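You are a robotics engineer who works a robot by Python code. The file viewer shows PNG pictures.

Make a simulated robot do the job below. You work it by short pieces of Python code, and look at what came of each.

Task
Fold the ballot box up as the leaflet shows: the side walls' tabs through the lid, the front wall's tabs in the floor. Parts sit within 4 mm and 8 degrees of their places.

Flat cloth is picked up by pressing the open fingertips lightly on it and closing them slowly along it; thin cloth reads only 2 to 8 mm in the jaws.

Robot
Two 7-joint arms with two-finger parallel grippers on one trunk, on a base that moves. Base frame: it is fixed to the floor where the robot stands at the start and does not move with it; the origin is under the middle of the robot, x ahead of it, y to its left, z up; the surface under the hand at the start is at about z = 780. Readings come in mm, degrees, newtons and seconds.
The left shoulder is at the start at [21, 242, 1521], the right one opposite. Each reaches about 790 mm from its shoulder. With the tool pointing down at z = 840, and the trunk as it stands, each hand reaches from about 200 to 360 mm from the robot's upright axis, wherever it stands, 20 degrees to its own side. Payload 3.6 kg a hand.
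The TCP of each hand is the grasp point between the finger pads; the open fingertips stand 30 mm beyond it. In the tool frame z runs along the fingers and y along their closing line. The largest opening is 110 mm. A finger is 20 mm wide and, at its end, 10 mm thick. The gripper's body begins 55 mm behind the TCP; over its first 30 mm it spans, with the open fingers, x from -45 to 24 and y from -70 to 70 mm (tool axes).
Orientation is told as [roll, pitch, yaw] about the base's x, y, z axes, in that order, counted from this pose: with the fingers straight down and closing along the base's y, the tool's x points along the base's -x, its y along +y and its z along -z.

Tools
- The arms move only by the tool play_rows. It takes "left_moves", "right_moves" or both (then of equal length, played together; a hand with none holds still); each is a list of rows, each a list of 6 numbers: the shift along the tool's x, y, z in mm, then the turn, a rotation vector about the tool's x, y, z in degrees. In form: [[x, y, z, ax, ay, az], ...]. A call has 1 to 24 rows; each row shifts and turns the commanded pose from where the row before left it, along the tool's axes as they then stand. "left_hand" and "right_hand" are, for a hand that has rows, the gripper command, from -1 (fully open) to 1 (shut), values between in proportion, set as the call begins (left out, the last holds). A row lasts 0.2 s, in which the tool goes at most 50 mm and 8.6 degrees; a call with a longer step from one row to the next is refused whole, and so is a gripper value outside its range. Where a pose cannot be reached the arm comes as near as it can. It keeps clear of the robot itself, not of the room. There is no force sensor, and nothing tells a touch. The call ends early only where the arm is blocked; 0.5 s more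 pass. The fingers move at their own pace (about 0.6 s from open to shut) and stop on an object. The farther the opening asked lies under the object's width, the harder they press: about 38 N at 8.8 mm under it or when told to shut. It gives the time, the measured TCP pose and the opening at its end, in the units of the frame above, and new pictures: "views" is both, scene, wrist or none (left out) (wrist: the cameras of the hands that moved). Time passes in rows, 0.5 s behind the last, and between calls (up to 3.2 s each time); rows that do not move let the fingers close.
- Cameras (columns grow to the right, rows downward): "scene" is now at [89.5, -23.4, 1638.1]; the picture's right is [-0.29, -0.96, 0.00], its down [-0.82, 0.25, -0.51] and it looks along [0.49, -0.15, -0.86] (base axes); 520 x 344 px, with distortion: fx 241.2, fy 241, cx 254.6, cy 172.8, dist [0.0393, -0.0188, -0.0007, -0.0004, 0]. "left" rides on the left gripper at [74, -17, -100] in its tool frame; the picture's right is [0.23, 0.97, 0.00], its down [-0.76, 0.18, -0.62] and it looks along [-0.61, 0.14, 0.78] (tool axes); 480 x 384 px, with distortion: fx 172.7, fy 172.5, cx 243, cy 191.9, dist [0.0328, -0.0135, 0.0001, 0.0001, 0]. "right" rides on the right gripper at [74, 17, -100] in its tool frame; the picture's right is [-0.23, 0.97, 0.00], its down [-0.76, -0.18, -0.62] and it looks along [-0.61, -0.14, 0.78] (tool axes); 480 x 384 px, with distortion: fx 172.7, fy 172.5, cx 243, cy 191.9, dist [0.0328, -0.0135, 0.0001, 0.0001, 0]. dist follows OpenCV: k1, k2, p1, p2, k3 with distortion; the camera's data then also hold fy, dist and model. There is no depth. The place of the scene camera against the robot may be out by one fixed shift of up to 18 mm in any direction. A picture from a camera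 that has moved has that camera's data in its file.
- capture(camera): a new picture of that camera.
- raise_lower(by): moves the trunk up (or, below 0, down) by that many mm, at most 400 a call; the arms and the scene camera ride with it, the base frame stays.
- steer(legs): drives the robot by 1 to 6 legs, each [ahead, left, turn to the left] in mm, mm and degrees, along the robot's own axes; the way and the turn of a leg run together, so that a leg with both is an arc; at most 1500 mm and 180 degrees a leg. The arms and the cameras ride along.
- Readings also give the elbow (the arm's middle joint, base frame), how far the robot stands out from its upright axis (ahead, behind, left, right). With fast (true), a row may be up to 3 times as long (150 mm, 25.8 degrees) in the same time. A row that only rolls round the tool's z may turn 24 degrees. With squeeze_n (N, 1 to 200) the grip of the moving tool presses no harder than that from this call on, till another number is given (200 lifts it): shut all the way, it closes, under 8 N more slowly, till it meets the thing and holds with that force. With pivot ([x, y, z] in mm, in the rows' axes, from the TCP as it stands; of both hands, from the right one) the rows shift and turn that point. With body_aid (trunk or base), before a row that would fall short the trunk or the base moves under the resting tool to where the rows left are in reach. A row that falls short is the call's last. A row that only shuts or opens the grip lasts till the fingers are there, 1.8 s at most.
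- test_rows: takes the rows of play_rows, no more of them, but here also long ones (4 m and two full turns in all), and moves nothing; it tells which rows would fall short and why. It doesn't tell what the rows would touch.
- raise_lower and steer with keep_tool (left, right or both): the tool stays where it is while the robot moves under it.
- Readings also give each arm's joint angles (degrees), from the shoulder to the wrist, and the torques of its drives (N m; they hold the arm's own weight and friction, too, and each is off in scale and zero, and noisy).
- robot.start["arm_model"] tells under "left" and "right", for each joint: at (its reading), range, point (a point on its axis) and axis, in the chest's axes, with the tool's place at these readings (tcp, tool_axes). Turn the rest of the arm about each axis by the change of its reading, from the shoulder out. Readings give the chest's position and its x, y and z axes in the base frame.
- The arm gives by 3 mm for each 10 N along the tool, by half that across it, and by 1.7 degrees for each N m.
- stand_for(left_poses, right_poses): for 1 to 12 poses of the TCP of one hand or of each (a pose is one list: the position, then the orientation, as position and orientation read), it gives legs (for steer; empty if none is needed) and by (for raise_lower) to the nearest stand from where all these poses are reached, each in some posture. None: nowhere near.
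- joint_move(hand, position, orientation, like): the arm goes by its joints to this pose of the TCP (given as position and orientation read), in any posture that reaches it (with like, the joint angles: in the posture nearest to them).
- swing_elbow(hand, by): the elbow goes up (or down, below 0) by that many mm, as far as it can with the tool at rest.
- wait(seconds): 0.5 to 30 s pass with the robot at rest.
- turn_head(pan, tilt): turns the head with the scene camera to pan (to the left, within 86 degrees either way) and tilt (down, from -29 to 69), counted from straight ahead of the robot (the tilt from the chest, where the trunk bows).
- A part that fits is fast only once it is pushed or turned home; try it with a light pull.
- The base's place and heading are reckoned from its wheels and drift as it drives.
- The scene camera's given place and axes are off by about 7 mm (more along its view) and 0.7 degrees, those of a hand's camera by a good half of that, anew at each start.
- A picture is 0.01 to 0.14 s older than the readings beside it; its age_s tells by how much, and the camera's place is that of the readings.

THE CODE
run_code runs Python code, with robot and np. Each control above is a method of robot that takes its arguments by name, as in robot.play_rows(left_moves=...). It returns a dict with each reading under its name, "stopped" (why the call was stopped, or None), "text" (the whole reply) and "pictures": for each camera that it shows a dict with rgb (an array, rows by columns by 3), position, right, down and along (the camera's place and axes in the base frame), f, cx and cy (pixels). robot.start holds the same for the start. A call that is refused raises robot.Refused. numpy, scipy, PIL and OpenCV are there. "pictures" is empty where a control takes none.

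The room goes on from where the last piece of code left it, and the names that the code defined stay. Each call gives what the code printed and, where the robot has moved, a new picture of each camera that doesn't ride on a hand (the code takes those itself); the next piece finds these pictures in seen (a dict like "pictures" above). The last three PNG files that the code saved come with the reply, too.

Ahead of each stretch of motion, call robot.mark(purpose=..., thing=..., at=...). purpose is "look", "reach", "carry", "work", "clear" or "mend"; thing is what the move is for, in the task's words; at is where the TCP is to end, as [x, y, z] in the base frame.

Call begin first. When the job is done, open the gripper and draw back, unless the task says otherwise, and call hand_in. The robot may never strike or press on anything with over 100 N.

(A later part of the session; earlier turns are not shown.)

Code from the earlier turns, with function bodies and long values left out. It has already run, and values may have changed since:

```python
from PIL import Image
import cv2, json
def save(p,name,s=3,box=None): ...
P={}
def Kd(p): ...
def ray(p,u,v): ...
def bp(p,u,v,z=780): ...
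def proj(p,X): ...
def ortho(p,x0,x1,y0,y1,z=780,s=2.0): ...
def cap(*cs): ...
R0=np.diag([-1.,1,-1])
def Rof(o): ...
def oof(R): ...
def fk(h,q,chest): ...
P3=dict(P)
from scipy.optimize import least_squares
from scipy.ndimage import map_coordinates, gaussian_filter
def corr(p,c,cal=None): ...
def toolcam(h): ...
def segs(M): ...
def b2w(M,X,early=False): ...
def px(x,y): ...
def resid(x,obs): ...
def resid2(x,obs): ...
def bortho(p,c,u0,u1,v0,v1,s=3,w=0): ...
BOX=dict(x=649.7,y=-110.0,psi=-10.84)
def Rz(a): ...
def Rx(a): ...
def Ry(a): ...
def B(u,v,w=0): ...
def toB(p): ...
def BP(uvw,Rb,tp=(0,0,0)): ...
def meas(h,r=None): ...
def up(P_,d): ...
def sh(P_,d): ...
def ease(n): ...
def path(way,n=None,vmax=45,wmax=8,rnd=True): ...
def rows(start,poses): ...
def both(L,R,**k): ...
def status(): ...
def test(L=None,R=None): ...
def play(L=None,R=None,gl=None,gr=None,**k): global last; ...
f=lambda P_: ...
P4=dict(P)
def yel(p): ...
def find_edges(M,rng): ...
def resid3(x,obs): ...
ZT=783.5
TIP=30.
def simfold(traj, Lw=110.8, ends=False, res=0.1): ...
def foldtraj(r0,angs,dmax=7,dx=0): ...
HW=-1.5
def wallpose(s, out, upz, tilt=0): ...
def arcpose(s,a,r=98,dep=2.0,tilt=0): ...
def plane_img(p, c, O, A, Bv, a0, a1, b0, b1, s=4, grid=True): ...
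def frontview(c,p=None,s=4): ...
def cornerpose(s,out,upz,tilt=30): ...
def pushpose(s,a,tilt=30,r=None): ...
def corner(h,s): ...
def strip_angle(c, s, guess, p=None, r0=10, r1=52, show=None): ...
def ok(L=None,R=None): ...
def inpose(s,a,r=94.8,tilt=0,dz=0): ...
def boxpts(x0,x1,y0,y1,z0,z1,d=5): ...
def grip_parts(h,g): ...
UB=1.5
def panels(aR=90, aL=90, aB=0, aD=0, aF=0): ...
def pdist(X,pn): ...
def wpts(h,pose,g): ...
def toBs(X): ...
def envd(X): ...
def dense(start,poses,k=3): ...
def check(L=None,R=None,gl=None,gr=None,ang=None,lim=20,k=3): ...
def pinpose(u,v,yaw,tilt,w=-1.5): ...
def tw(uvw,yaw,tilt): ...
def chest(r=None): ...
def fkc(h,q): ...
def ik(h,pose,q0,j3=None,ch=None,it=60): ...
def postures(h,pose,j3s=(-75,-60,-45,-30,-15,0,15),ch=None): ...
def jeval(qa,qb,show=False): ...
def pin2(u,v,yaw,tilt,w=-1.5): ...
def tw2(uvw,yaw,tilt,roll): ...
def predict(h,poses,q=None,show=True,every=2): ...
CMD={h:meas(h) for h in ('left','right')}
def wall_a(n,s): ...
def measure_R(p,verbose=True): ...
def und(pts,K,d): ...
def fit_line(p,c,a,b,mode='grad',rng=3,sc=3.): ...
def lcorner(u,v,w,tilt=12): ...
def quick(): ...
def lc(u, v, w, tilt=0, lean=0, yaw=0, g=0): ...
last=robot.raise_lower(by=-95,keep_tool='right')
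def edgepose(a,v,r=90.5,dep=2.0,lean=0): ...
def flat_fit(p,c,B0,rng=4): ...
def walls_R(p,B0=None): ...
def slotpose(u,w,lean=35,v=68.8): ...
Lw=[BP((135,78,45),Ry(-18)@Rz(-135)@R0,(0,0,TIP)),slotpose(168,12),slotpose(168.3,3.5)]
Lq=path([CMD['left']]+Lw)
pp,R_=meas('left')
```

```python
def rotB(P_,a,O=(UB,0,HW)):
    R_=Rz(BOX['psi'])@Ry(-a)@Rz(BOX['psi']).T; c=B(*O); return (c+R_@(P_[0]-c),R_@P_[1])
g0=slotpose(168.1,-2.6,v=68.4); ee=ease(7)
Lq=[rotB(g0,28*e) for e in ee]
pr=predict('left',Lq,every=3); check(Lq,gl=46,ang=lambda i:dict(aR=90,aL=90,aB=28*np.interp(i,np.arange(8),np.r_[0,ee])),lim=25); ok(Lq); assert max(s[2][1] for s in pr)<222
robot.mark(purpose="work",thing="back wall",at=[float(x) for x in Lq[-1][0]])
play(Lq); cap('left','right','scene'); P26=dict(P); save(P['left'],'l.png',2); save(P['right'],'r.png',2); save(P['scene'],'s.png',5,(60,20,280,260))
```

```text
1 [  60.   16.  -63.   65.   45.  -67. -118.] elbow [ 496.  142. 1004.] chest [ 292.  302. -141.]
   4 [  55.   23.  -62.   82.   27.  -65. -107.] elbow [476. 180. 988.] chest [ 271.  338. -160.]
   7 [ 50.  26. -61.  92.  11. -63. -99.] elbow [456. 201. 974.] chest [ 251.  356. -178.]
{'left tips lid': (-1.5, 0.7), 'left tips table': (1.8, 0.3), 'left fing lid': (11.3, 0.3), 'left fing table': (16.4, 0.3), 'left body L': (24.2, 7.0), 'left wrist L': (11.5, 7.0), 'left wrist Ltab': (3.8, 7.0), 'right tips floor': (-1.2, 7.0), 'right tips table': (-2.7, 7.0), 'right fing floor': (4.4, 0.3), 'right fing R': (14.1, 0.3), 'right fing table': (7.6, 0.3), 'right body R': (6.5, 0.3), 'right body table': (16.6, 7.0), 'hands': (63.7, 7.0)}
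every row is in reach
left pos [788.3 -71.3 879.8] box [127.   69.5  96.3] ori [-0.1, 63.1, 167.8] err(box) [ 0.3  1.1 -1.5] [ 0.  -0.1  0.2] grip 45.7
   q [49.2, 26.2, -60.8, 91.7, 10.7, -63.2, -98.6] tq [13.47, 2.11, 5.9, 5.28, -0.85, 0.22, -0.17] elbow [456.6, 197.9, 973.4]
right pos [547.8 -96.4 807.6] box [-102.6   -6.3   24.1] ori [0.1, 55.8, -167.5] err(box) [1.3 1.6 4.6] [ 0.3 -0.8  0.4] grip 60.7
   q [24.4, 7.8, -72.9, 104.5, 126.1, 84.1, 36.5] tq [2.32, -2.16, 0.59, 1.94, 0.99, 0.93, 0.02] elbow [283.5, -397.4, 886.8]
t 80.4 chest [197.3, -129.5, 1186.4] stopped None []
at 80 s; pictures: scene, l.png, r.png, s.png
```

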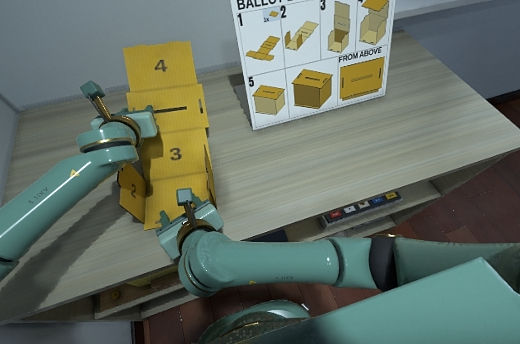

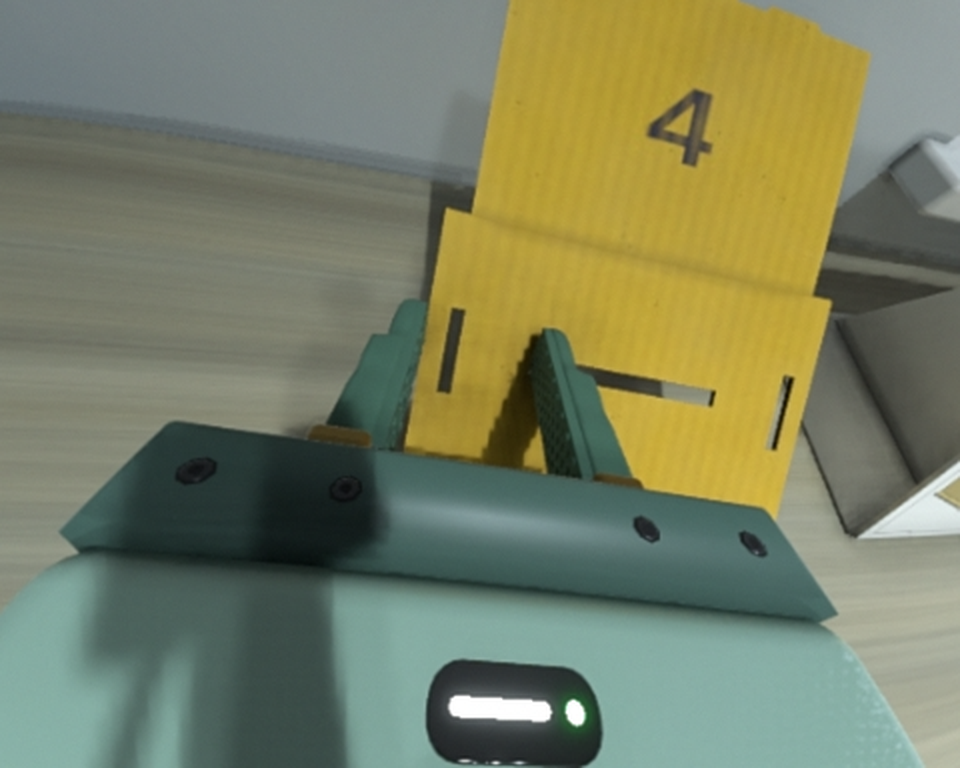

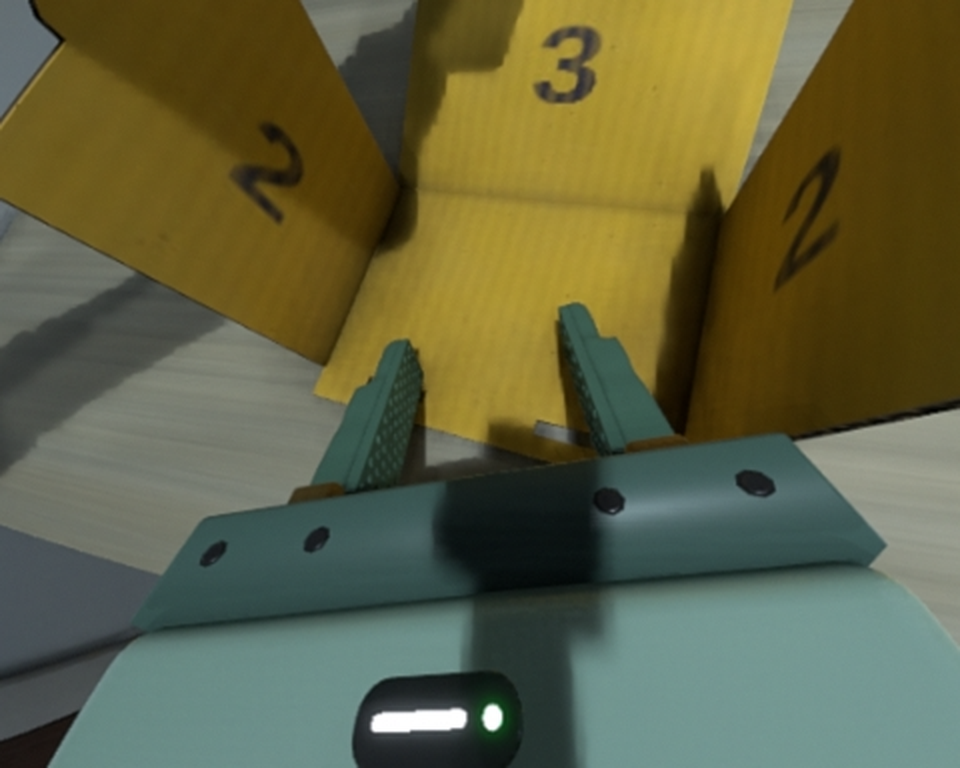

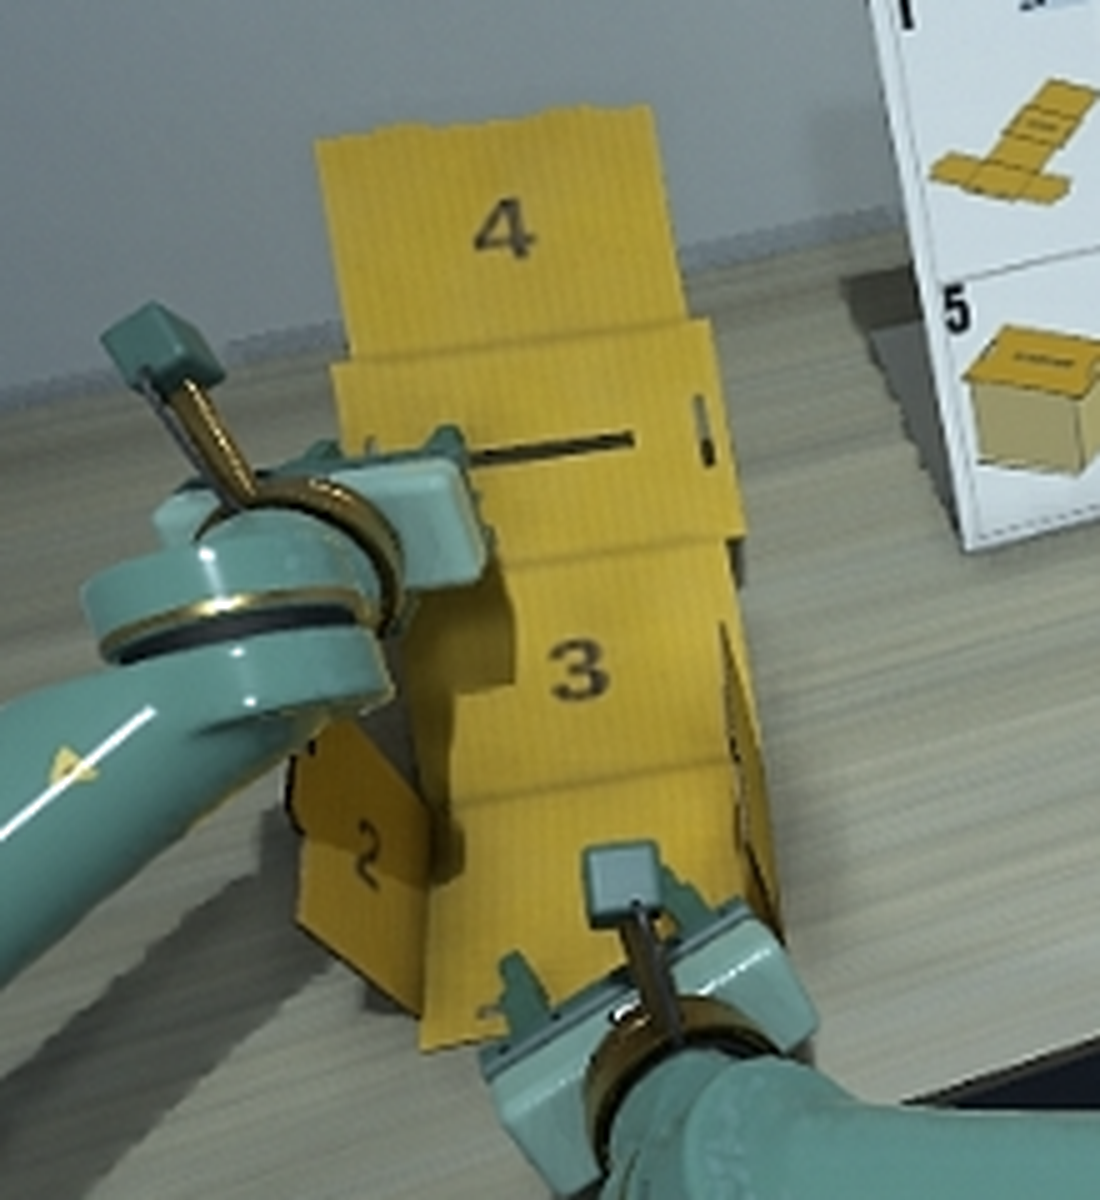

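```python
def wire(p,c,ang,s=4,box=None,B0=None):
    q=corr(p,c); im=cv2.resize(p['rgb'],None,fx=s,fy=s,interpolation=cv2.INTER_CUBIC); B0=B0 or BOX
    for nm,(O,e1,e2,r1,r2) in panels(**ang).items():
        C=[O+a*e1+b*e2 for a,b in ((r1[0],r2[0]),(r1[1],r2[0]),(r1[1],r2[1]),(r1[0],r2[1]),(r1[0],r2[0]))]
        for a,b in zip(C[:-1],C[1:]):
            X=(a+(b-a)*np.linspace(0,1,14)[:,None])@Rz(B0['psi']).T+[B0['x'],B0['y'],ZT]
            d=X-q['position']; X=X[d@q['along']>0.45*np.linalg.norm(d,axis=1)]
            if len(X):
                for uv in proj(q,X): cv2.circle(im,tuple(np.round((uv+.5)*s-.5).astype(int).tolist()),1,(255,0,0),-1)
    if box: im=im[box[1]*s:box[3]*s,box[0]*s:box[2]*s]
    return im
def chain_fit(p,c,ang,keys=('aB','aD','aF'),B0=None,rngs=(6,3,2,1.5),use=('back','lid','front')):
    q=corr(p,c); Y=yel(p); f=p['rgb'].astype(float); B0=B0 or BOX; ang=dict(ang)
    S=[]
    for s in (1,-1): S+=[('back',(8,s*81.3),(106,s*81.3),(0,s)),('lid',(4,s*92),(107,s*92),(0,s)),('front',(5,s*81.3),(107,s*81.3),(0,s)),('lid',(111.5,s*83),(111.5,s*91),(1,0)),('front',(110.5,s*58),(110.5,s*80),(1,0))]
    S+=[('front',(110.5,-22),(110.5,22),(1,0))]; S=[s for s in S if s[0] in use]
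    def w(nm,X,Pn):
        O,e1,e2,_,_=Pn[nm]; X=np.atleast_2d(X); return (O+X[:,:1]*e1+X[:,1:]*e2)@Rz(B0['psi']).T+[B0['x'],B0['y'],ZT]
    for r_ in rngs:
        ob=[]; Pn=panels(**ang)
        for nm,a,b,n in S:
            a=np.array(a,float);b=np.array(b,float);L_=np.linalg.norm(b-a)
            for t in np.arange(2,L_,4)/L_:
                X=a+(b-a)*t; Xw=w(nm,[X,X+(b-a)/L_,X+n],Pn); d=Xw[0]-q['position']
                if d@q['along']<.5*np.linalg.norm(d): continue
                uv=proj(q,Xw)
                if not(8<uv[0,0]<Y.shape[1]-9 and 8<uv[0,1]<Y.shape[0]-9): continue
                d=uv[1]-uv[0]; d/=np.linalg.norm(d); nn=np.array([-d[1],d[0]]); nn*=np.sign(nn@(uv[2]-uv[0]))
                s=np.arange(-r_-1.5,r_+1.51,.25); pts=(uv[0]+s[:,None]*nn).T[::-1]
                pr=map_coordinates(Y,pts,order=1); hi=pr[:3].mean(); lo=pr[-3:].mean()
                if hi<45 or lo>30 or map_coordinates(f[...,1]-f[...,0],pts[:,-1:],order=1)[0]>14: continue
                k=np.where(pr<(hi+lo)/2)[0][0]
                if k: ob.append((nm,X,uv[0]+(s[k-1]+.25*(pr[k-1]-(hi+lo)/2)/(pr[k-1]-pr[k]))*nn,nn))
        def res(x):
            Pn=panels(**{**ang,**dict(zip(keys,x))}); return np.r_[((proj(q,np.vstack([w(o[0],o[1],Pn) for o in ob]))-[o[2] for o in ob])*[o[3] for o in ob]).sum(1),(x-x0)/10]
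        x0=np.array([ang[k] for k in keys],float); sol=least_squares(res,x0,loss='soft_l1',f_scale=.3); ang.update(zip(keys,sol.x))
    return {k:round(float(v),1) for k,v in ang.items()},len(ob),round(float(np.median(abs(sol.fun))),2)
print(chain_fit(P26['scene'],'scene',dict(aR=90,aL=90,aB=28,aD=0,aF=0)),walls_R(P26['right'],dict(x=645,y=-111,psi=-12.03))[1])
robot.mark(purpose="clear",thing="back wall",at=[float(x) for x in CMD['left'][0]])
play([CMD['left']],gl=56,squeeze_n=200); cap('left','right','scene'); P27=dict(P)
save(P['left'],'l.png',2); save(P['scene'],'s.png',5,(60,20,280,260))
```

```text
({'aR': 90.0, 'aL': 90.0, 'aB': 23.8, 'aD': 10.9, 'aF': -6.3}, 117, 0.16) [(np.float64(88.77), 0.16), (np.float64(101.69), 0.06)]
left pos [788.8 -72.5 879.8] box [127.8  68.4  96.3] ori [-0.1, 63.1, 167.9] err(box) [ 1.1 -0.  -1.5] [ 0.  -0.1  0.3] grip 55.9
   q [49.0, 26.3, -60.7, 91.9, 10.7, -63.2, -98.6] tq [13.5, 2.33, 5.63, 4.6, -0.64, 0.16, -0.06] elbow [453.2, 200.8, 971.2]
right pos [547.5 -96.4 807.5] box [-102.9   -6.4   24. ] ori [0.0, 55.8, -167.6] err(box) [1.  1.5 4.5] [ 0.3 -0.7  0.4] grip 60.7
   q [24.4, 7.8, -72.9, 104.5, 126.1, 84.1, 36.5] tq [2.19, -1.59, 0.77, 2.66, 0.89, 0.91, -0.04] elbow [283.5, -397.4, 886.8]
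t 80.9 chest [197.1, -129.6, 1186.5] stopped None []
at 81 s; pictures: scene, l.png, s.png
```

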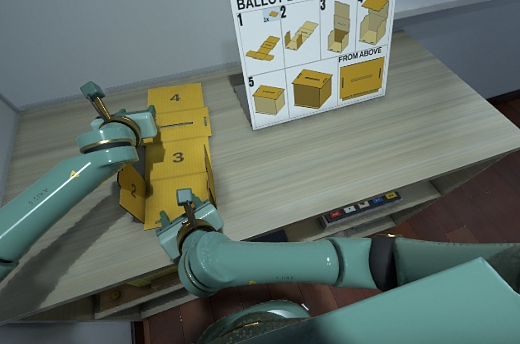

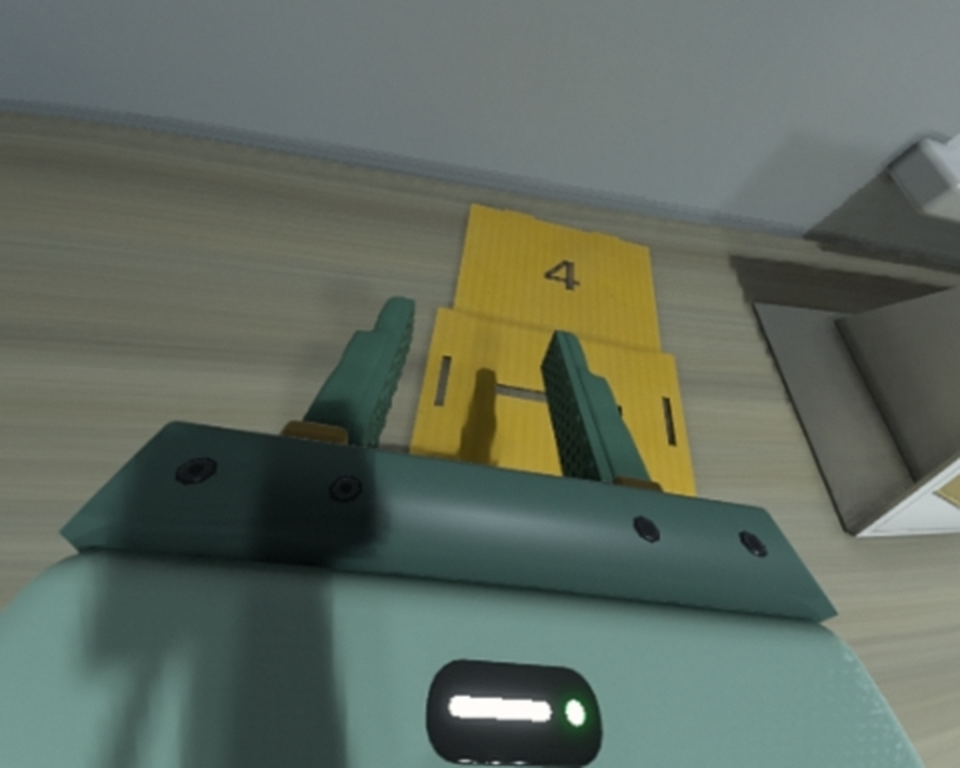

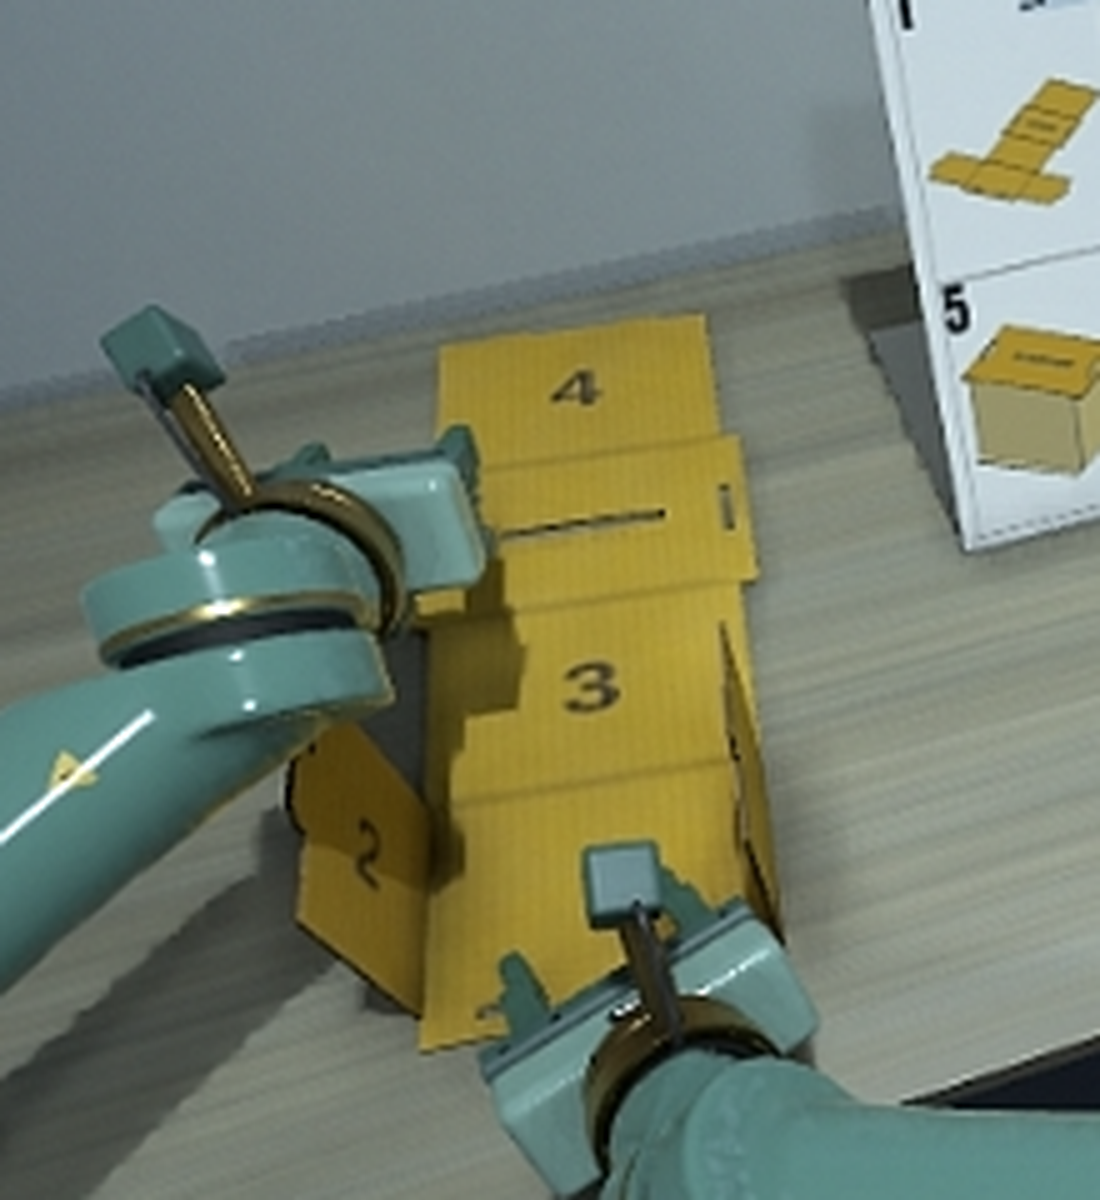

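```python
print(walls_R(P27['right']), flat_fit(P27['scene'],'scene',BOX))
def tri(obs):
    A=np.zeros((3,3));b=np.zeros(3)
    for p,c,uv in obs:
        q=corr(p,c); d=ray(q,*uv); M_=np.eye(3)-np.outer(d,d); A+=M_; b+=M_@q['position']
    return np.linalg.solve(A,b)
s0=robot.start['pictures']['scene']
print('TL',tri([(P3['scene'],'scene',(694/3,183/3)),(P4['scene'],'scene',(691/3,104/3)),(s0,'scene',(160+584/5,30+182/5))]))
print('TR',tri([(P3['scene'],'scene',(1078/3,100/3)),(P4['scene'],'scene',(1121/3,20/3)),(s0,'scene',(160+1089/5,30+104/5))]))
print('BL',bp(corr(P27['scene'],'scene'),60+966/5,20+551/5,780.5),bp(corr(P4['right'],'right'),233/3,474/3,780.5),'BR',bp(corr(P4['scene'],'scene'),1098/3,336/3,780.5))
def lidframe(aB,aD):
    O,e,_,_,_=panels(aB=aB,aD=aD)['lid']; return O,e,np.array([-e[2],0,e[0]])
def lidgrip(aB,aD,s=-1,r=86,vt=72,lam=0,cam=1,out=0):
    O,e,n=lidframe(aB,aD); z=np.array([0,-s,0.])*np.cos(np.radians(lam))-e*np.sin(np.radians(lam))
    x=cam*(e*np.cos(np.radians(lam))+np.array([0,-s,0.])*np.sin(np.radians(lam))); Rb=np.stack([x,np.cross(z,x),z],1)
    return BP(O+r*e+np.array([0,s*vt,0])-out*z,Rb,(0,0,TIP))
for nm,a in (('hand',(50,15)),('up',(90,0)),('closed',(90,82))):
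    for cam in (1,):
        print(nm,cam); postures('right',lidgrip(*a,cam=cam),(-50,-25,0,20))
```

```text
(array([ 645.03, -110.63,  -12.23]), [(np.float64(89.13), 0.16), (np.float64(89.88), 0.08)]) (array([ 649.63, -112.67,  -11.94]), 92, 0.08)
TL [ 854.15772752 -347.97428526 1048.83617737]
TR [ 823.90790673 -763.77038321 1046.79932789]
BL [ 714.75212493 -339.22468945  780.5       ] [ 717.12133982 -335.43249983  780.5       ] BR [ 677.99954457 -759.55959355  780.5       ]
hand 1
   [ 57.  20. -50.  55. -60.  72. -92.] margin 43 elbow(chest) [ 281. -328. -149.] base [ 416. -483.  998.]
   [ 57.  20. -50.  55. 160. -72. 128.] margin 4 elbow(chest) [ 281. -328. -149.] base [ 416. -483.  998.]
   [ 50.  11. -25.  55. -90.  84. -89.] margin 34 elbow(chest) [ 272. -290. -180.] base [ 407. -444.  969.]
   [ 50.  11. -25.  55. 138. -84. 140.] margin 26 elbow(chest) [ 272. -290. -180.] base [ 407. -444.  969.]
   [  47.   -1.    0.   55. -122.  101.  -93.] margin 22 elbow(chest) [ 267. -238. -191.] base [ 406. -392.  958.]
   [  47.   -1.    0.   55.  120. -101.  149.] margin 22 elbow(chest) [ 267. -238. -191.] base [ 406. -392.  958.]
   [  49.  -10.   20.   55. -148.  115. -102.] margin 13 elbow(chest) [ 269. -196. -183.] base [ 414. -350.  966.]
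   [  49.  -10.   20.   55.  108. -115.  155.] margin 13 elbow(chest) [ 269. -196. -183.] base [ 414. -350.  966.]
up 1
   [ 44.  35. -50.  95. -59.  48. -96.] margin 49 elbow(chest) [ 219. -404. -179.] base [ 343. -551.  977.]
   [ 44.  35. -50.  95. 146. -48. 109.] margin 18 elbow(chest) [ 219. -403. -179.] base [ 343. -551.  977.]
   [ 31.  20. -25.  95. -91.  69. -89.] margin 43 elbow(chest) [ 196. -338. -240.] base [ 318. -483.  920.]
   [ 31.  20. -25.  95. 127. -69. 129.] margin 37 elbow(chest) [ 196. -338. -240.] base [ 318. -483.  920.]
   [  26.   -3.    0.   95. -127.  102.  -99.] margin 20 elbow(chest) [ 182. -225. -267.] base [ 313. -368.  896.]
   [  26.   -3.    0.   95.  116. -102.  144.] margin 20 elbow(chest) [ 182. -225. -267.] base [ 313. -368.  896.]
   [  29.  -22.   20.   95. -162.  132. -121.] margin 1 elbow(chest) [ 187. -134. -242.] base [ 332. -279.  920.]
   [  29.  -22.   20.   95.  115. -132.  156.] margin 1 elbow(chest) [ 187. -134. -242.] base [ 332. -279.  920.]
closed 1
   [ 28.  37. -50. 103. 143. -43.  14.] margin 21 elbow(chest) [ 159. -412. -223.] base [ 276. -553.  943.]
   [ 28.  37. -50. 103. -59.  43. 172.] margin 0 elbow(chest) [ 159. -412. -223.] base [ 276. -553.  943.]
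   [ 14.  21. -25. 103. -92.  66. 180.] margin -8 elbow(chest) [ 116. -341. -281.] base [ 233. -477.  892.]
   [ 14.  21. -25. 103. 124. -66.  36.] margin 40 elbow(chest) [ 116. -341. -281.] base [ 233. -477.  892.]
   [   8.   -5.    0.  103.  116. -103.   52.] margin 18 elbow(chest) [  91. -212. -303.] base [ 220. -345.  873.]
   [   8.   -5.    0.  103. -129.  103.  168.] margin 4 elbow(chest) [  91. -212. -303.] base [ 220. -345.  873.]
   [  12.  -26.   20.  103.  117. -137.   66.] margin -3 elbow(chest) [ 104. -112. -272.] base [ 248. -247.  902.]
   [  12.  -26.   20.  103. -166.  137.  142.] margin -3 elbow(chest) [ 104. -112. -272.] base [ 248. -247.  902.]
at 81 s; pictures: none, as the robot has not moved
```

```python
def envd(X):
    edge=456+0.075*X[:,1]
    D={'table':np.sqrt(np.maximum(0,edge-X[:,0])**2+np.maximum(0,X[:,2]-780.3)**2)-np.where((X[:,0]>edge)&(X[:,2]<780.3),780.3-X[:,2],0),'lwall':295-0.07*(X[:,0]-488)-X[:,1]}
    e1=np.array([-.09,-.996,0]); e2=np.array([138,-11,268.]); e2-=e1*(e2@e1); e2/=np.linalg.norm(e2); e1/=np.linalg.norm(e1)
    D['leaflet']=pdist(X,(np.array([715,-335,780.]),e1,e2,(0,426),(0,303)))
    return D
postures('left',CMD['left'],(-60,-45,-30,-15,0))
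def liftpose(a,lean,du=0,dv=0,r=166.0):
    a_=np.radians(a); return BP((UB+r*np.cos(a_)+1.1*np.sin(a_)+du,68.4+dv,HW+r*np.sin(a_)-1.1*np.cos(a_)),Ry(-lean)@Rz(180)@R0,(-9.5,0,TIP))
for j3 in (-30,-15):
    q=ik('left',CMD['left'],last['left_joint angles'],j3)[0]
    T=[liftpose(28*(1-e),63-28*e) for e in ease(6)]+[liftpose(36*e,35+31*e) for e in ease(8)]+[liftpose(36,66,-55*e,-15*e) for e in ease(4)]
    print(j3); _=predict('left',T,q,every=6)
```

```text
[ 49.  26. -60.  92. 157.  63.  46.] margin 7 elbow(chest) [ 249.  355. -181.] base [454. 199. 971.]
   [  49.   26.  -60.   92.   11.  -63. -100.] margin 49 elbow(chest) [ 249.  355. -181.] base [454. 199. 971.]
   [ 40.  19. -45.  92. 155.  61.  32.] margin 9 elbow(chest) [ 228.  324. -219.] base [424. 172. 936.]
   [  40.   19.  -45.   92.    9.  -61. -115.] margin 42 elbow(chest) [ 228.  324. -219.] base [424. 172. 937.]
   [ 32.   9. -30.  92. 155.  59.  16.] margin 9 elbow(chest) [ 205.  278. -250.] base [392. 129. 909.]
   [  32.    9.  -30.   92.    6.  -59. -132.] margin 32 elbow(chest) [ 205.  278. -250.] base [392. 129. 909.]
   [ 27.  -4. -15.  92. 155.  56.  -2.] margin 9 elbow(chest) [ 183.  215. -265.] base [362.  69. 897.]
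   [  27.   -4.  -15.   92.    5.  -56. -153.] margin 19 elbow(chest) [ 183.  215. -265.] base [362.  68. 897.]
   [ 25. -18.   0.  92. 156.  53. -23.] margin 5 elbow(chest) [ 169.  145. -257.] base [342.   1. 907.]
   [  25.  -18.    0.   92.    4.  -52. -175.] margin -3 elbow(chest) [ 169.  145. -257.] base [342.   1. 907.]
-30
   1 [  33.    9.  -30.   90.    9.  -61. -133.] elbow [398. 126. 912.] chest [ 210.  275. -246.]
   7 [  46.    2.  -28.   66.   28.  -75. -139.] elbow [452.  85. 953.] chest [ 263.  241. -197.]
   13 [  31.   10.  -30.   96.    7.  -61. -131.] elbow [387. 135. 907.] chest [ 200.  283. -253.]
   18 [  21.   11.  -31.  109.    1.  -65. -129.] elbow [338. 143. 887.] chest [ 153.  286. -280.]
-15
   1 [  28.   -4.  -15.   90.    6.  -58. -153.] elbow [368.  65. 900.] chest [ 190.  212. -261.]
   7 [  43.   -9.   -9.   66.   15.  -75. -152.] elbow [432.  37. 945.] chest [ 249.  191. -207.]
   13 [  25.   -3.  -15.   96.    5.  -58. -153.] elbow [355.  70. 894.] chest [ 177.  215. -269.]
   18 [  14.   -4.  -17.  109.    1.  -59. -152.] elbow [298.  71. 878.] chest [ 123.  211. -294.]
at 81 s; pictures: none, as the robot has not moved
```

```python
def armclear(h,pr,ang,B0=None):
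    cp,ca=chest(); C=np.array(ca).T; best={}
    for i,s in enumerate(pr):
        e=C@s[1][3]+cp; w=C@s[1][5]+cp; t=np.linspace(0,1,25)[:,None]; X=e+(w-e)*t; rad=np.interp(t[:,0],[0,.2,.35,.8,1],[55,50,38,40,50])
        a=ang(i+1) if callable(ang) else ang; D={nm:pdist(toBs(X),pn)-rad for nm,pn in panels(**a).items()}; D.update({k:v-rad for k,v in envd(X).items()})
        for k,v in D.items():
            if k not in best or v.min()<best[k][0]: best[k]=(round(float(v.min())),i+1)
    print('forearm',{k:v for k,v in best.items() if v[0]<45})
for j3 in (-61,-50):
    q=ik('left',CMD['left'],last['left_joint angles'],j3)[0]
    T=[liftpose(28*(1-e),63-28*e) for e in ease(6)]+[liftpose(36*e,35+30*e) for e in ease(8)]
    pr=predict('left',T,q,show=False); armclear('left',pr,dict(aR=90,aL=90))
    T2=[liftpose(36,65,-55*e,-15*e) for e in ease(4)]; T2+=path([T2[-1],pin2(-150,-15,0,45,60),pin2(-145,-15,0,42,0)])
    pr=predict('left',T2,pr[-1][0],every=3)
```

```text
forearm {'L': (26, 1), 'Ltab': (14, 1), 'lwall': (29, 14)}
   1 [ 48.  29. -62.  99.  11. -68. -95.] elbow [449. 216. 974.] chest [ 242.  370. -179.]
   4 [ 43.  31. -61. 109.   9. -76. -92.] elbow [427. 226. 960.] chest [ 222.  378. -196.]
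   7 [ 34.  30. -61. 123.  15. -93. -90.] elbow [391. 226. 935.] chest [ 190.  374. -226.]
   10 [  20.   24.  -63.  136.   18. -115.  -85.] elbow [324. 204. 897.] chest [ 132.  346. -273.]
   13 [  18.   26.  -68.  128.   15. -108.  -82.] elbow [313. 213. 897.] chest [ 121.  353. -275.]
forearm {'L': (26, 1), 'Ltab': (14, 1)}
   1 [  41.   24.  -50.   99.    9.  -67. -106.] elbow [425. 197. 945.] chest [ 225.  349. -211.]
   4 [  34.   25.  -50.  109.    7.  -73. -104.] elbow [398. 206. 930.] chest [ 200.  355. -230.]
   7 [  25.   24.  -50.  123.   11.  -90. -102.] elbow [354. 204. 907.] chest [ 160.  348. -259.]
   10 [  10.   19.  -54.  136.   11. -109.  -99.] elbow [277. 183. 881.] chest [  90.  320. -295.]
   13 [   8.   21.  -58.  128.    9. -102.  -95.] elbow [265. 196. 884.] chest [  77.  331. -295.]
at 81 s; pictures: none, as the robot has not moved
```

```python
robot.mark(purpose="mend",thing="back wall",at=[float(x) for x in slotpose(168.3,-3)[0]])
Lq=[rotB(slotpose(168.3,3.0,v=68.5),28*(1-e)) for e in ease(6)]
check(Lq,gl=64,ang=dict(aR=90,aL=90),lim=12); ok(Lq)
play(Lq,gl=64)
last=robot.swing_elbow(hand='left',by=-22); status()
cap('left','right'); P28=dict(P); print(walls_R(P['right'])); pp,R_=meas('left'); print(toB(pp+R_@[-9.5,0,TIP]))
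Image.fromarray(plane_img(P['left'],'left',(0,0,0),(0,-1,0),(1,0,0),-120,-10,140,200,12)).save('o1.png'); save(P['right'],'r.png',2)
```

```text
{'left tips lid': (2.7, 6.0), 'left tips table': (5.9, 6.0), 'left wrist Ltab': (6.1, 0.3), 'right tips floor': (-1.2, 6.0), 'right tips table': (-2.7, 6.0), 'right fing floor': (4.4, 0.3), 'right fing table': (7.6, 0.3), 'right body R': (6.5, 0.3), 'hands': (65.7, 0.3)}
every row is in reach
left pos [819.1 -77.1 816.4] box [158.3  70.3  32.9] ori [0.3, 34.8, 167.7] err(box) [-0.5  1.8 -0.1] [-0.2  0.2 -0.2] grip 63.6
   q [61.2, 15.7, -62.9, 64.1, 48.5, -68.9, -119.5] tq [16.03, 1.52, 5.22, 4.11, -0.47, 0.19, 0.02] elbow [500.1, 138.5, 1008.5]
right pos [547.5 -96.4 807.5] box [-102.9   -6.4   24. ] ori [0.0, 55.8, -167.6] err(box) [1.  1.5 4.5] [ 0.3 -0.7  0.4] grip 60.7
   q [24.4, 7.8, -72.9, 104.5, 126.1, 84.1, 36.5] tq [2.59, -2.01, 0.79, 2.3, 0.96, 0.9, 0.0] elbow [283.5, -397.4, 886.8]
t 82.7 chest [197.2, -129.6, 1186.5] stopped None []
left pos [819.3 -76.6 816.5] box [158.4  70.9  33. ] ori [0.3, 34.7, 167.7] err(box) [-0.4  2.4 -0. ] [-0.2  0.3 -0.2] grip 63.6
   q [56.3, 12.7, -52.1, 64.1, 43.6, -72.3, -124.8] tq [16.34, 0.36, 4.23, 5.03, -0.45, 0.38, 0.06] elbow [486.8, 129.2, 986.8]
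right pos [547.5 -96.5 807.5] box [-102.9   -6.5   24. ] ori [0.0, 55.8, -167.6] err(box) [1.  1.4 4.5] [ 0.3 -0.7  0.4] grip 60.7
   q [24.4, 7.8, -72.9, 104.6, 126.1, 84.2, 36.5] tq [2.52, -1.59, 0.67, 2.42, 0.96, 0.82, 0.01] elbow [283.5, -397.4, 886.8]
t 83.5 chest [197.3, -129.7, 1186.2] stopped None []
(array([ 645.04, -110.88,  -12.13]), [(np.float64(89.66), 0.18), (np.float64(89.84), 0.07)])
[167.70524759  70.72190161   2.92786139]
at 84 s; pictures: scene, o1.png, r.png
```

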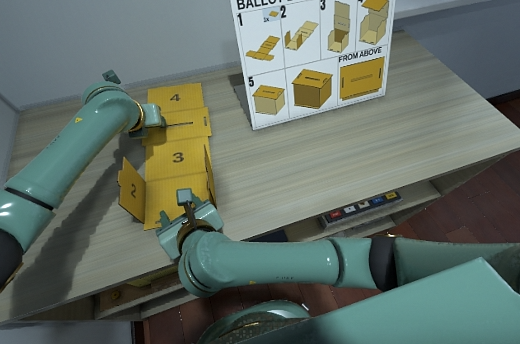

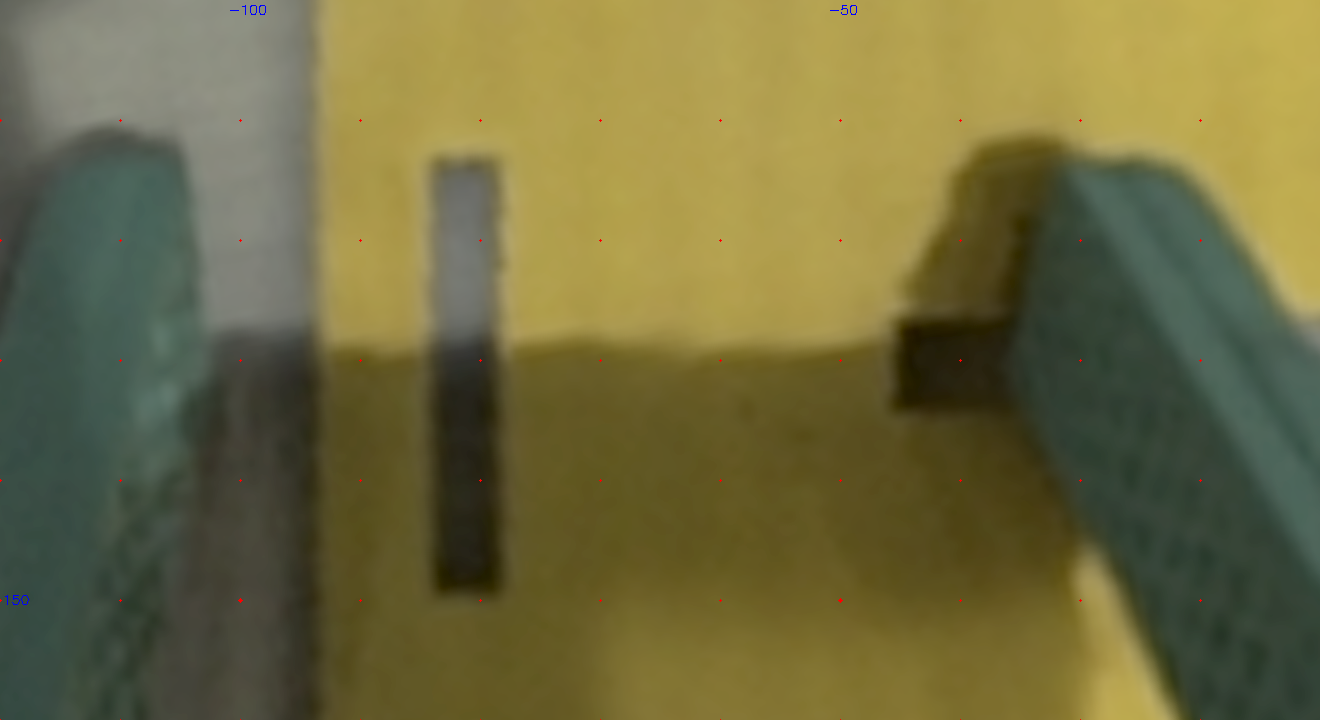

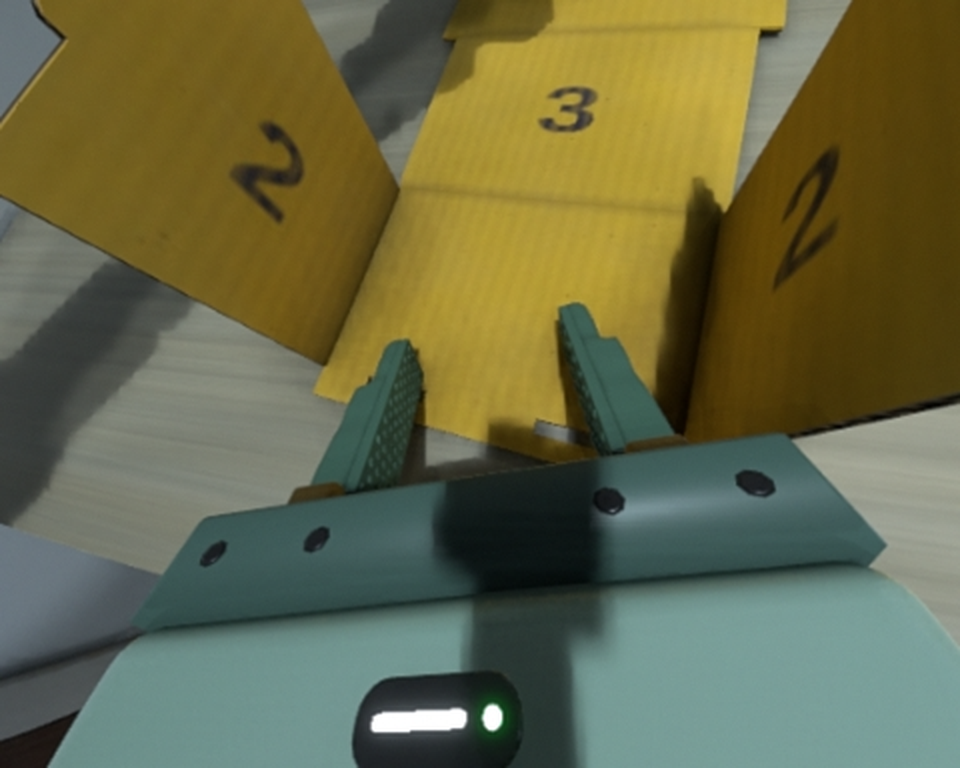

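```python
ee=ease(8); Lq=[liftpose(36*e,35+29*e,r=166.5-.8*e) for e in ee]
play([slotpose(168.0,0,v=68.0),slotpose(168.0,-3.4,v=68.0)])
play([slotpose(167.8,-3.4,v=68.0)],gl=0,squeeze_n=22)
assert 43<last['left_grip_width']<48
angf=lambda i:dict(aR=90,aL=90,aB=36*np.interp(i,np.arange(9),np.r_[0,ee]))
pr=predict('left',Lq,every=7); armclear('left',pr,angf); check(Lq,gl=46,ang=angf,lim=14); ok(Lq)
```

```text
left pos [818.6 -78.6 810.5] box [158.2  68.8  27. ] ori [0.4, 34.9, 167.7] err(box) [-0.4  0.8  0.4] [-0.3  0.1 -0.2] grip 63.6
   q [56.1, 12.3, -52.6, 63.1, 42.8, -70.9, -124.9] tq [14.06, 0.77, 3.55, 3.93, -0.21, 0.14, 0.02] elbow [490.5, 124.8, 988.5]
right pos [547.4 -96.5 807.5] box [-103.    -6.5   24. ] ori [0.1, 55.8, -167.6] err(box) [0.9 1.4 4.5] [ 0.3 -0.8  0.3] grip 60.7
   q [24.4, 7.8, -72.9, 104.5, 126.1, 84.1, 36.5] tq [2.68, -2.17, 0.86, 2.18, 1.01, 0.75, 0.01] elbow [283.5, -397.4, 886.8]
t 84.2 chest [196.9, -129.7, 1186.3] stopped None []
left pos [818.4 -78.4 810.3] box [157.9  68.9  26.8] ori [-0.1, 35.0, 167.6] err(box) [-0.4  0.9  0.2] [ 0.1 -0.  -0. ] grip 45.6
   q [56.1, 12.3, -52.7, 63.1, 42.5, -71.0, -124.7] tq [12.94, 0.48, 3.57, 3.95, 0.03, -0.05, -0.06] elbow [489.1, 127.0, 989.8]
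right pos [547.2 -96.4 807.5] box [-103.2   -6.4   24. ] ori [0.1, 55.8, -167.6] err(box) [0.7 1.4 4.5] [ 0.3 -0.8  0.3] grip 60.7
   q [24.4, 7.8, -72.9, 104.5, 126.1, 84.1, 36.5] tq [2.69, -1.98, 0.78, 2.61, 0.89, 0.91, -0.04] elbow [283.5, -397.4, 886.8]
t 85.7 chest [196.7, -129.6, 1186.3] stopped None []
   1 [  56.   13.  -53.   65.   41.  -71. -124.] elbow [484. 130. 987.] chest [ 285.  289. -160.]
   8 [  43.   24.  -51.   97.   11.  -66. -106.] elbow [434. 196. 952.] chest [ 233.  350. -202.]
forearm {'L': (34, 1), 'Ltab': (28, 8)}
{'left tips lid': (-1.5, 0.7), 'left tips table': (2.0, 0.3), 'left fing lid': (11.3, 0.3), 'left body L': (13.8, 8.0), 'right tips floor': (-1.2, 8.0), 'right tips table': (-2.7, 8.0), 'right fing floor': (4.4, 0.3), 'right fing table': (7.6, 0.3), 'right body R': (6.5, 0.3), 'hands': (60.5, 8.0)}
every row is in reach
at 86 s; pictures: scene
```

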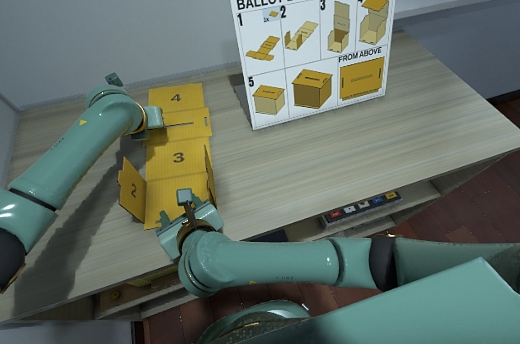

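```python
import inspect
P=cap('scene','left','right')
save(P['scene'],'s.png',2)
save(P['left'],'l.png',2)
save(P['right'],'r.png',2)
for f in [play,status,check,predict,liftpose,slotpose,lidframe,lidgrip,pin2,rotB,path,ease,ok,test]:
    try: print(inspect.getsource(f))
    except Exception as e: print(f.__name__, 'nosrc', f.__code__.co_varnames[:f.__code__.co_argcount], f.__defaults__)
```

```text
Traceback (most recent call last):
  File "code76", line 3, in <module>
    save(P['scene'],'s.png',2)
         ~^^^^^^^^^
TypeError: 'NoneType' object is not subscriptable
at 86 s; pictures: none, as the robot has not moved
```

```python
P={}
cap('scene','left','right')
print(P.keys())
save(P['scene'],'s.png',2)
save(P['left'],'l.png',2)
save(P['right'],'r.png',2)
import types
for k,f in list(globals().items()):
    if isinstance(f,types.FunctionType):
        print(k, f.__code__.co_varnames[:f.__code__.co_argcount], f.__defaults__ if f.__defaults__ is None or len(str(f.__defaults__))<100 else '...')
```

```text
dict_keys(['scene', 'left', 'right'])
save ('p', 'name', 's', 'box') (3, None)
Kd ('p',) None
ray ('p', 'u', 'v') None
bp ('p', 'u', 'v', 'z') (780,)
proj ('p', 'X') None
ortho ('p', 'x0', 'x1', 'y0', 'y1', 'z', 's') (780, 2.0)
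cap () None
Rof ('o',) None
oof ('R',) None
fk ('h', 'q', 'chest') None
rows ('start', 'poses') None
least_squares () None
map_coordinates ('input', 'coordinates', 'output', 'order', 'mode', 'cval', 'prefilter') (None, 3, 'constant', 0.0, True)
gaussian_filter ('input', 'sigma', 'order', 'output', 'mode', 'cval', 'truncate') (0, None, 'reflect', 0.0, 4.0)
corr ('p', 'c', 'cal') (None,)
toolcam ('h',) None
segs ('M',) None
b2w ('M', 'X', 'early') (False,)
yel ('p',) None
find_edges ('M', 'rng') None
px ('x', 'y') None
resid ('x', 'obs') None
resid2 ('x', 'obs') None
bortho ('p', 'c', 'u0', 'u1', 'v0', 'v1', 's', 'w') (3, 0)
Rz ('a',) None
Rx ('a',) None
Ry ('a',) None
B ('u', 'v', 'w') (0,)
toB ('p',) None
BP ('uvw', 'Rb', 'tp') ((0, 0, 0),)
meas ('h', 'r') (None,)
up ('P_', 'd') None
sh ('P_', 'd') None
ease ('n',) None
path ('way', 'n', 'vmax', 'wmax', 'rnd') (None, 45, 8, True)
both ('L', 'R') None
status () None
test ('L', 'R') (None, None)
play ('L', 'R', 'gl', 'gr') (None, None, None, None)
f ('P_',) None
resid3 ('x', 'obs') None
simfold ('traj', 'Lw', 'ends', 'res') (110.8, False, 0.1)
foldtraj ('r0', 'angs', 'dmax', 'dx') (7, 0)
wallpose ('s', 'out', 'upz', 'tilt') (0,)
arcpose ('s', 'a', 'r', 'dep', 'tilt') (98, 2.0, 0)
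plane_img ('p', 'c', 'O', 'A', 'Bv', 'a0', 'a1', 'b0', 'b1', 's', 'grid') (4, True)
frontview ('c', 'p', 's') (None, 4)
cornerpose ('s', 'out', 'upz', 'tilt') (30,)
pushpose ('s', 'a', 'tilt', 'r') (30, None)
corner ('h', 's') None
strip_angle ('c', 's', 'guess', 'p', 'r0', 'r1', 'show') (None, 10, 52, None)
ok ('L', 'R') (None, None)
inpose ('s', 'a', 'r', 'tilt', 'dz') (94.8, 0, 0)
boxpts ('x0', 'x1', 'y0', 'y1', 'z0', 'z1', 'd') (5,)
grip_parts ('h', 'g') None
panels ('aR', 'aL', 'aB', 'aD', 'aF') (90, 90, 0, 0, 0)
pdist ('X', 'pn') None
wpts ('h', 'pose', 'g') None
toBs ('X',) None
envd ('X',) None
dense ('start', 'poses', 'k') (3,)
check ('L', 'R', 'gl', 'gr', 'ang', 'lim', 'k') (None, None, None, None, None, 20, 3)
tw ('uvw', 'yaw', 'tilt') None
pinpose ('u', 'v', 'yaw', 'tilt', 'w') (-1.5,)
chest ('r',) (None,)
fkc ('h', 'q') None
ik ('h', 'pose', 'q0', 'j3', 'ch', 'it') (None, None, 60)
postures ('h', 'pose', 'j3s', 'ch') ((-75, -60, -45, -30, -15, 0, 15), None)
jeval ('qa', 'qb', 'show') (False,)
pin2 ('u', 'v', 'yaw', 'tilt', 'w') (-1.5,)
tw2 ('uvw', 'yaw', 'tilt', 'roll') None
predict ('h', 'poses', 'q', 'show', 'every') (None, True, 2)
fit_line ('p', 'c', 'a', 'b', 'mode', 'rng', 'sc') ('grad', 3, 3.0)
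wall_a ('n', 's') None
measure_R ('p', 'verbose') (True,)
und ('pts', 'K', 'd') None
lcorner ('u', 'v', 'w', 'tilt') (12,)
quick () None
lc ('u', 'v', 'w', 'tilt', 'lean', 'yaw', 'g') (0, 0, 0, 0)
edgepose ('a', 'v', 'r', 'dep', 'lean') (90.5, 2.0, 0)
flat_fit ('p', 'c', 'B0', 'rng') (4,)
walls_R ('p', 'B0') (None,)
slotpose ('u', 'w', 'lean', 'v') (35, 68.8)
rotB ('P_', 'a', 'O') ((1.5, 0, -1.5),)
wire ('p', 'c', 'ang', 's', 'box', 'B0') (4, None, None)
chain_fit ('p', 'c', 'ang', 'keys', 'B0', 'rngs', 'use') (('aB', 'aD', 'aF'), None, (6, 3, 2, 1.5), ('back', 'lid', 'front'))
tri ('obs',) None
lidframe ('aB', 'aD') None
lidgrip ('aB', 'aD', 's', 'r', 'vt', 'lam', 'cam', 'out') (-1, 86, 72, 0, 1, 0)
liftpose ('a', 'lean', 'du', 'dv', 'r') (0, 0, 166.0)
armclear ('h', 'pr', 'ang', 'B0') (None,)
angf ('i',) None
at 86 s; pictures: s.png, l.png, r.png
```

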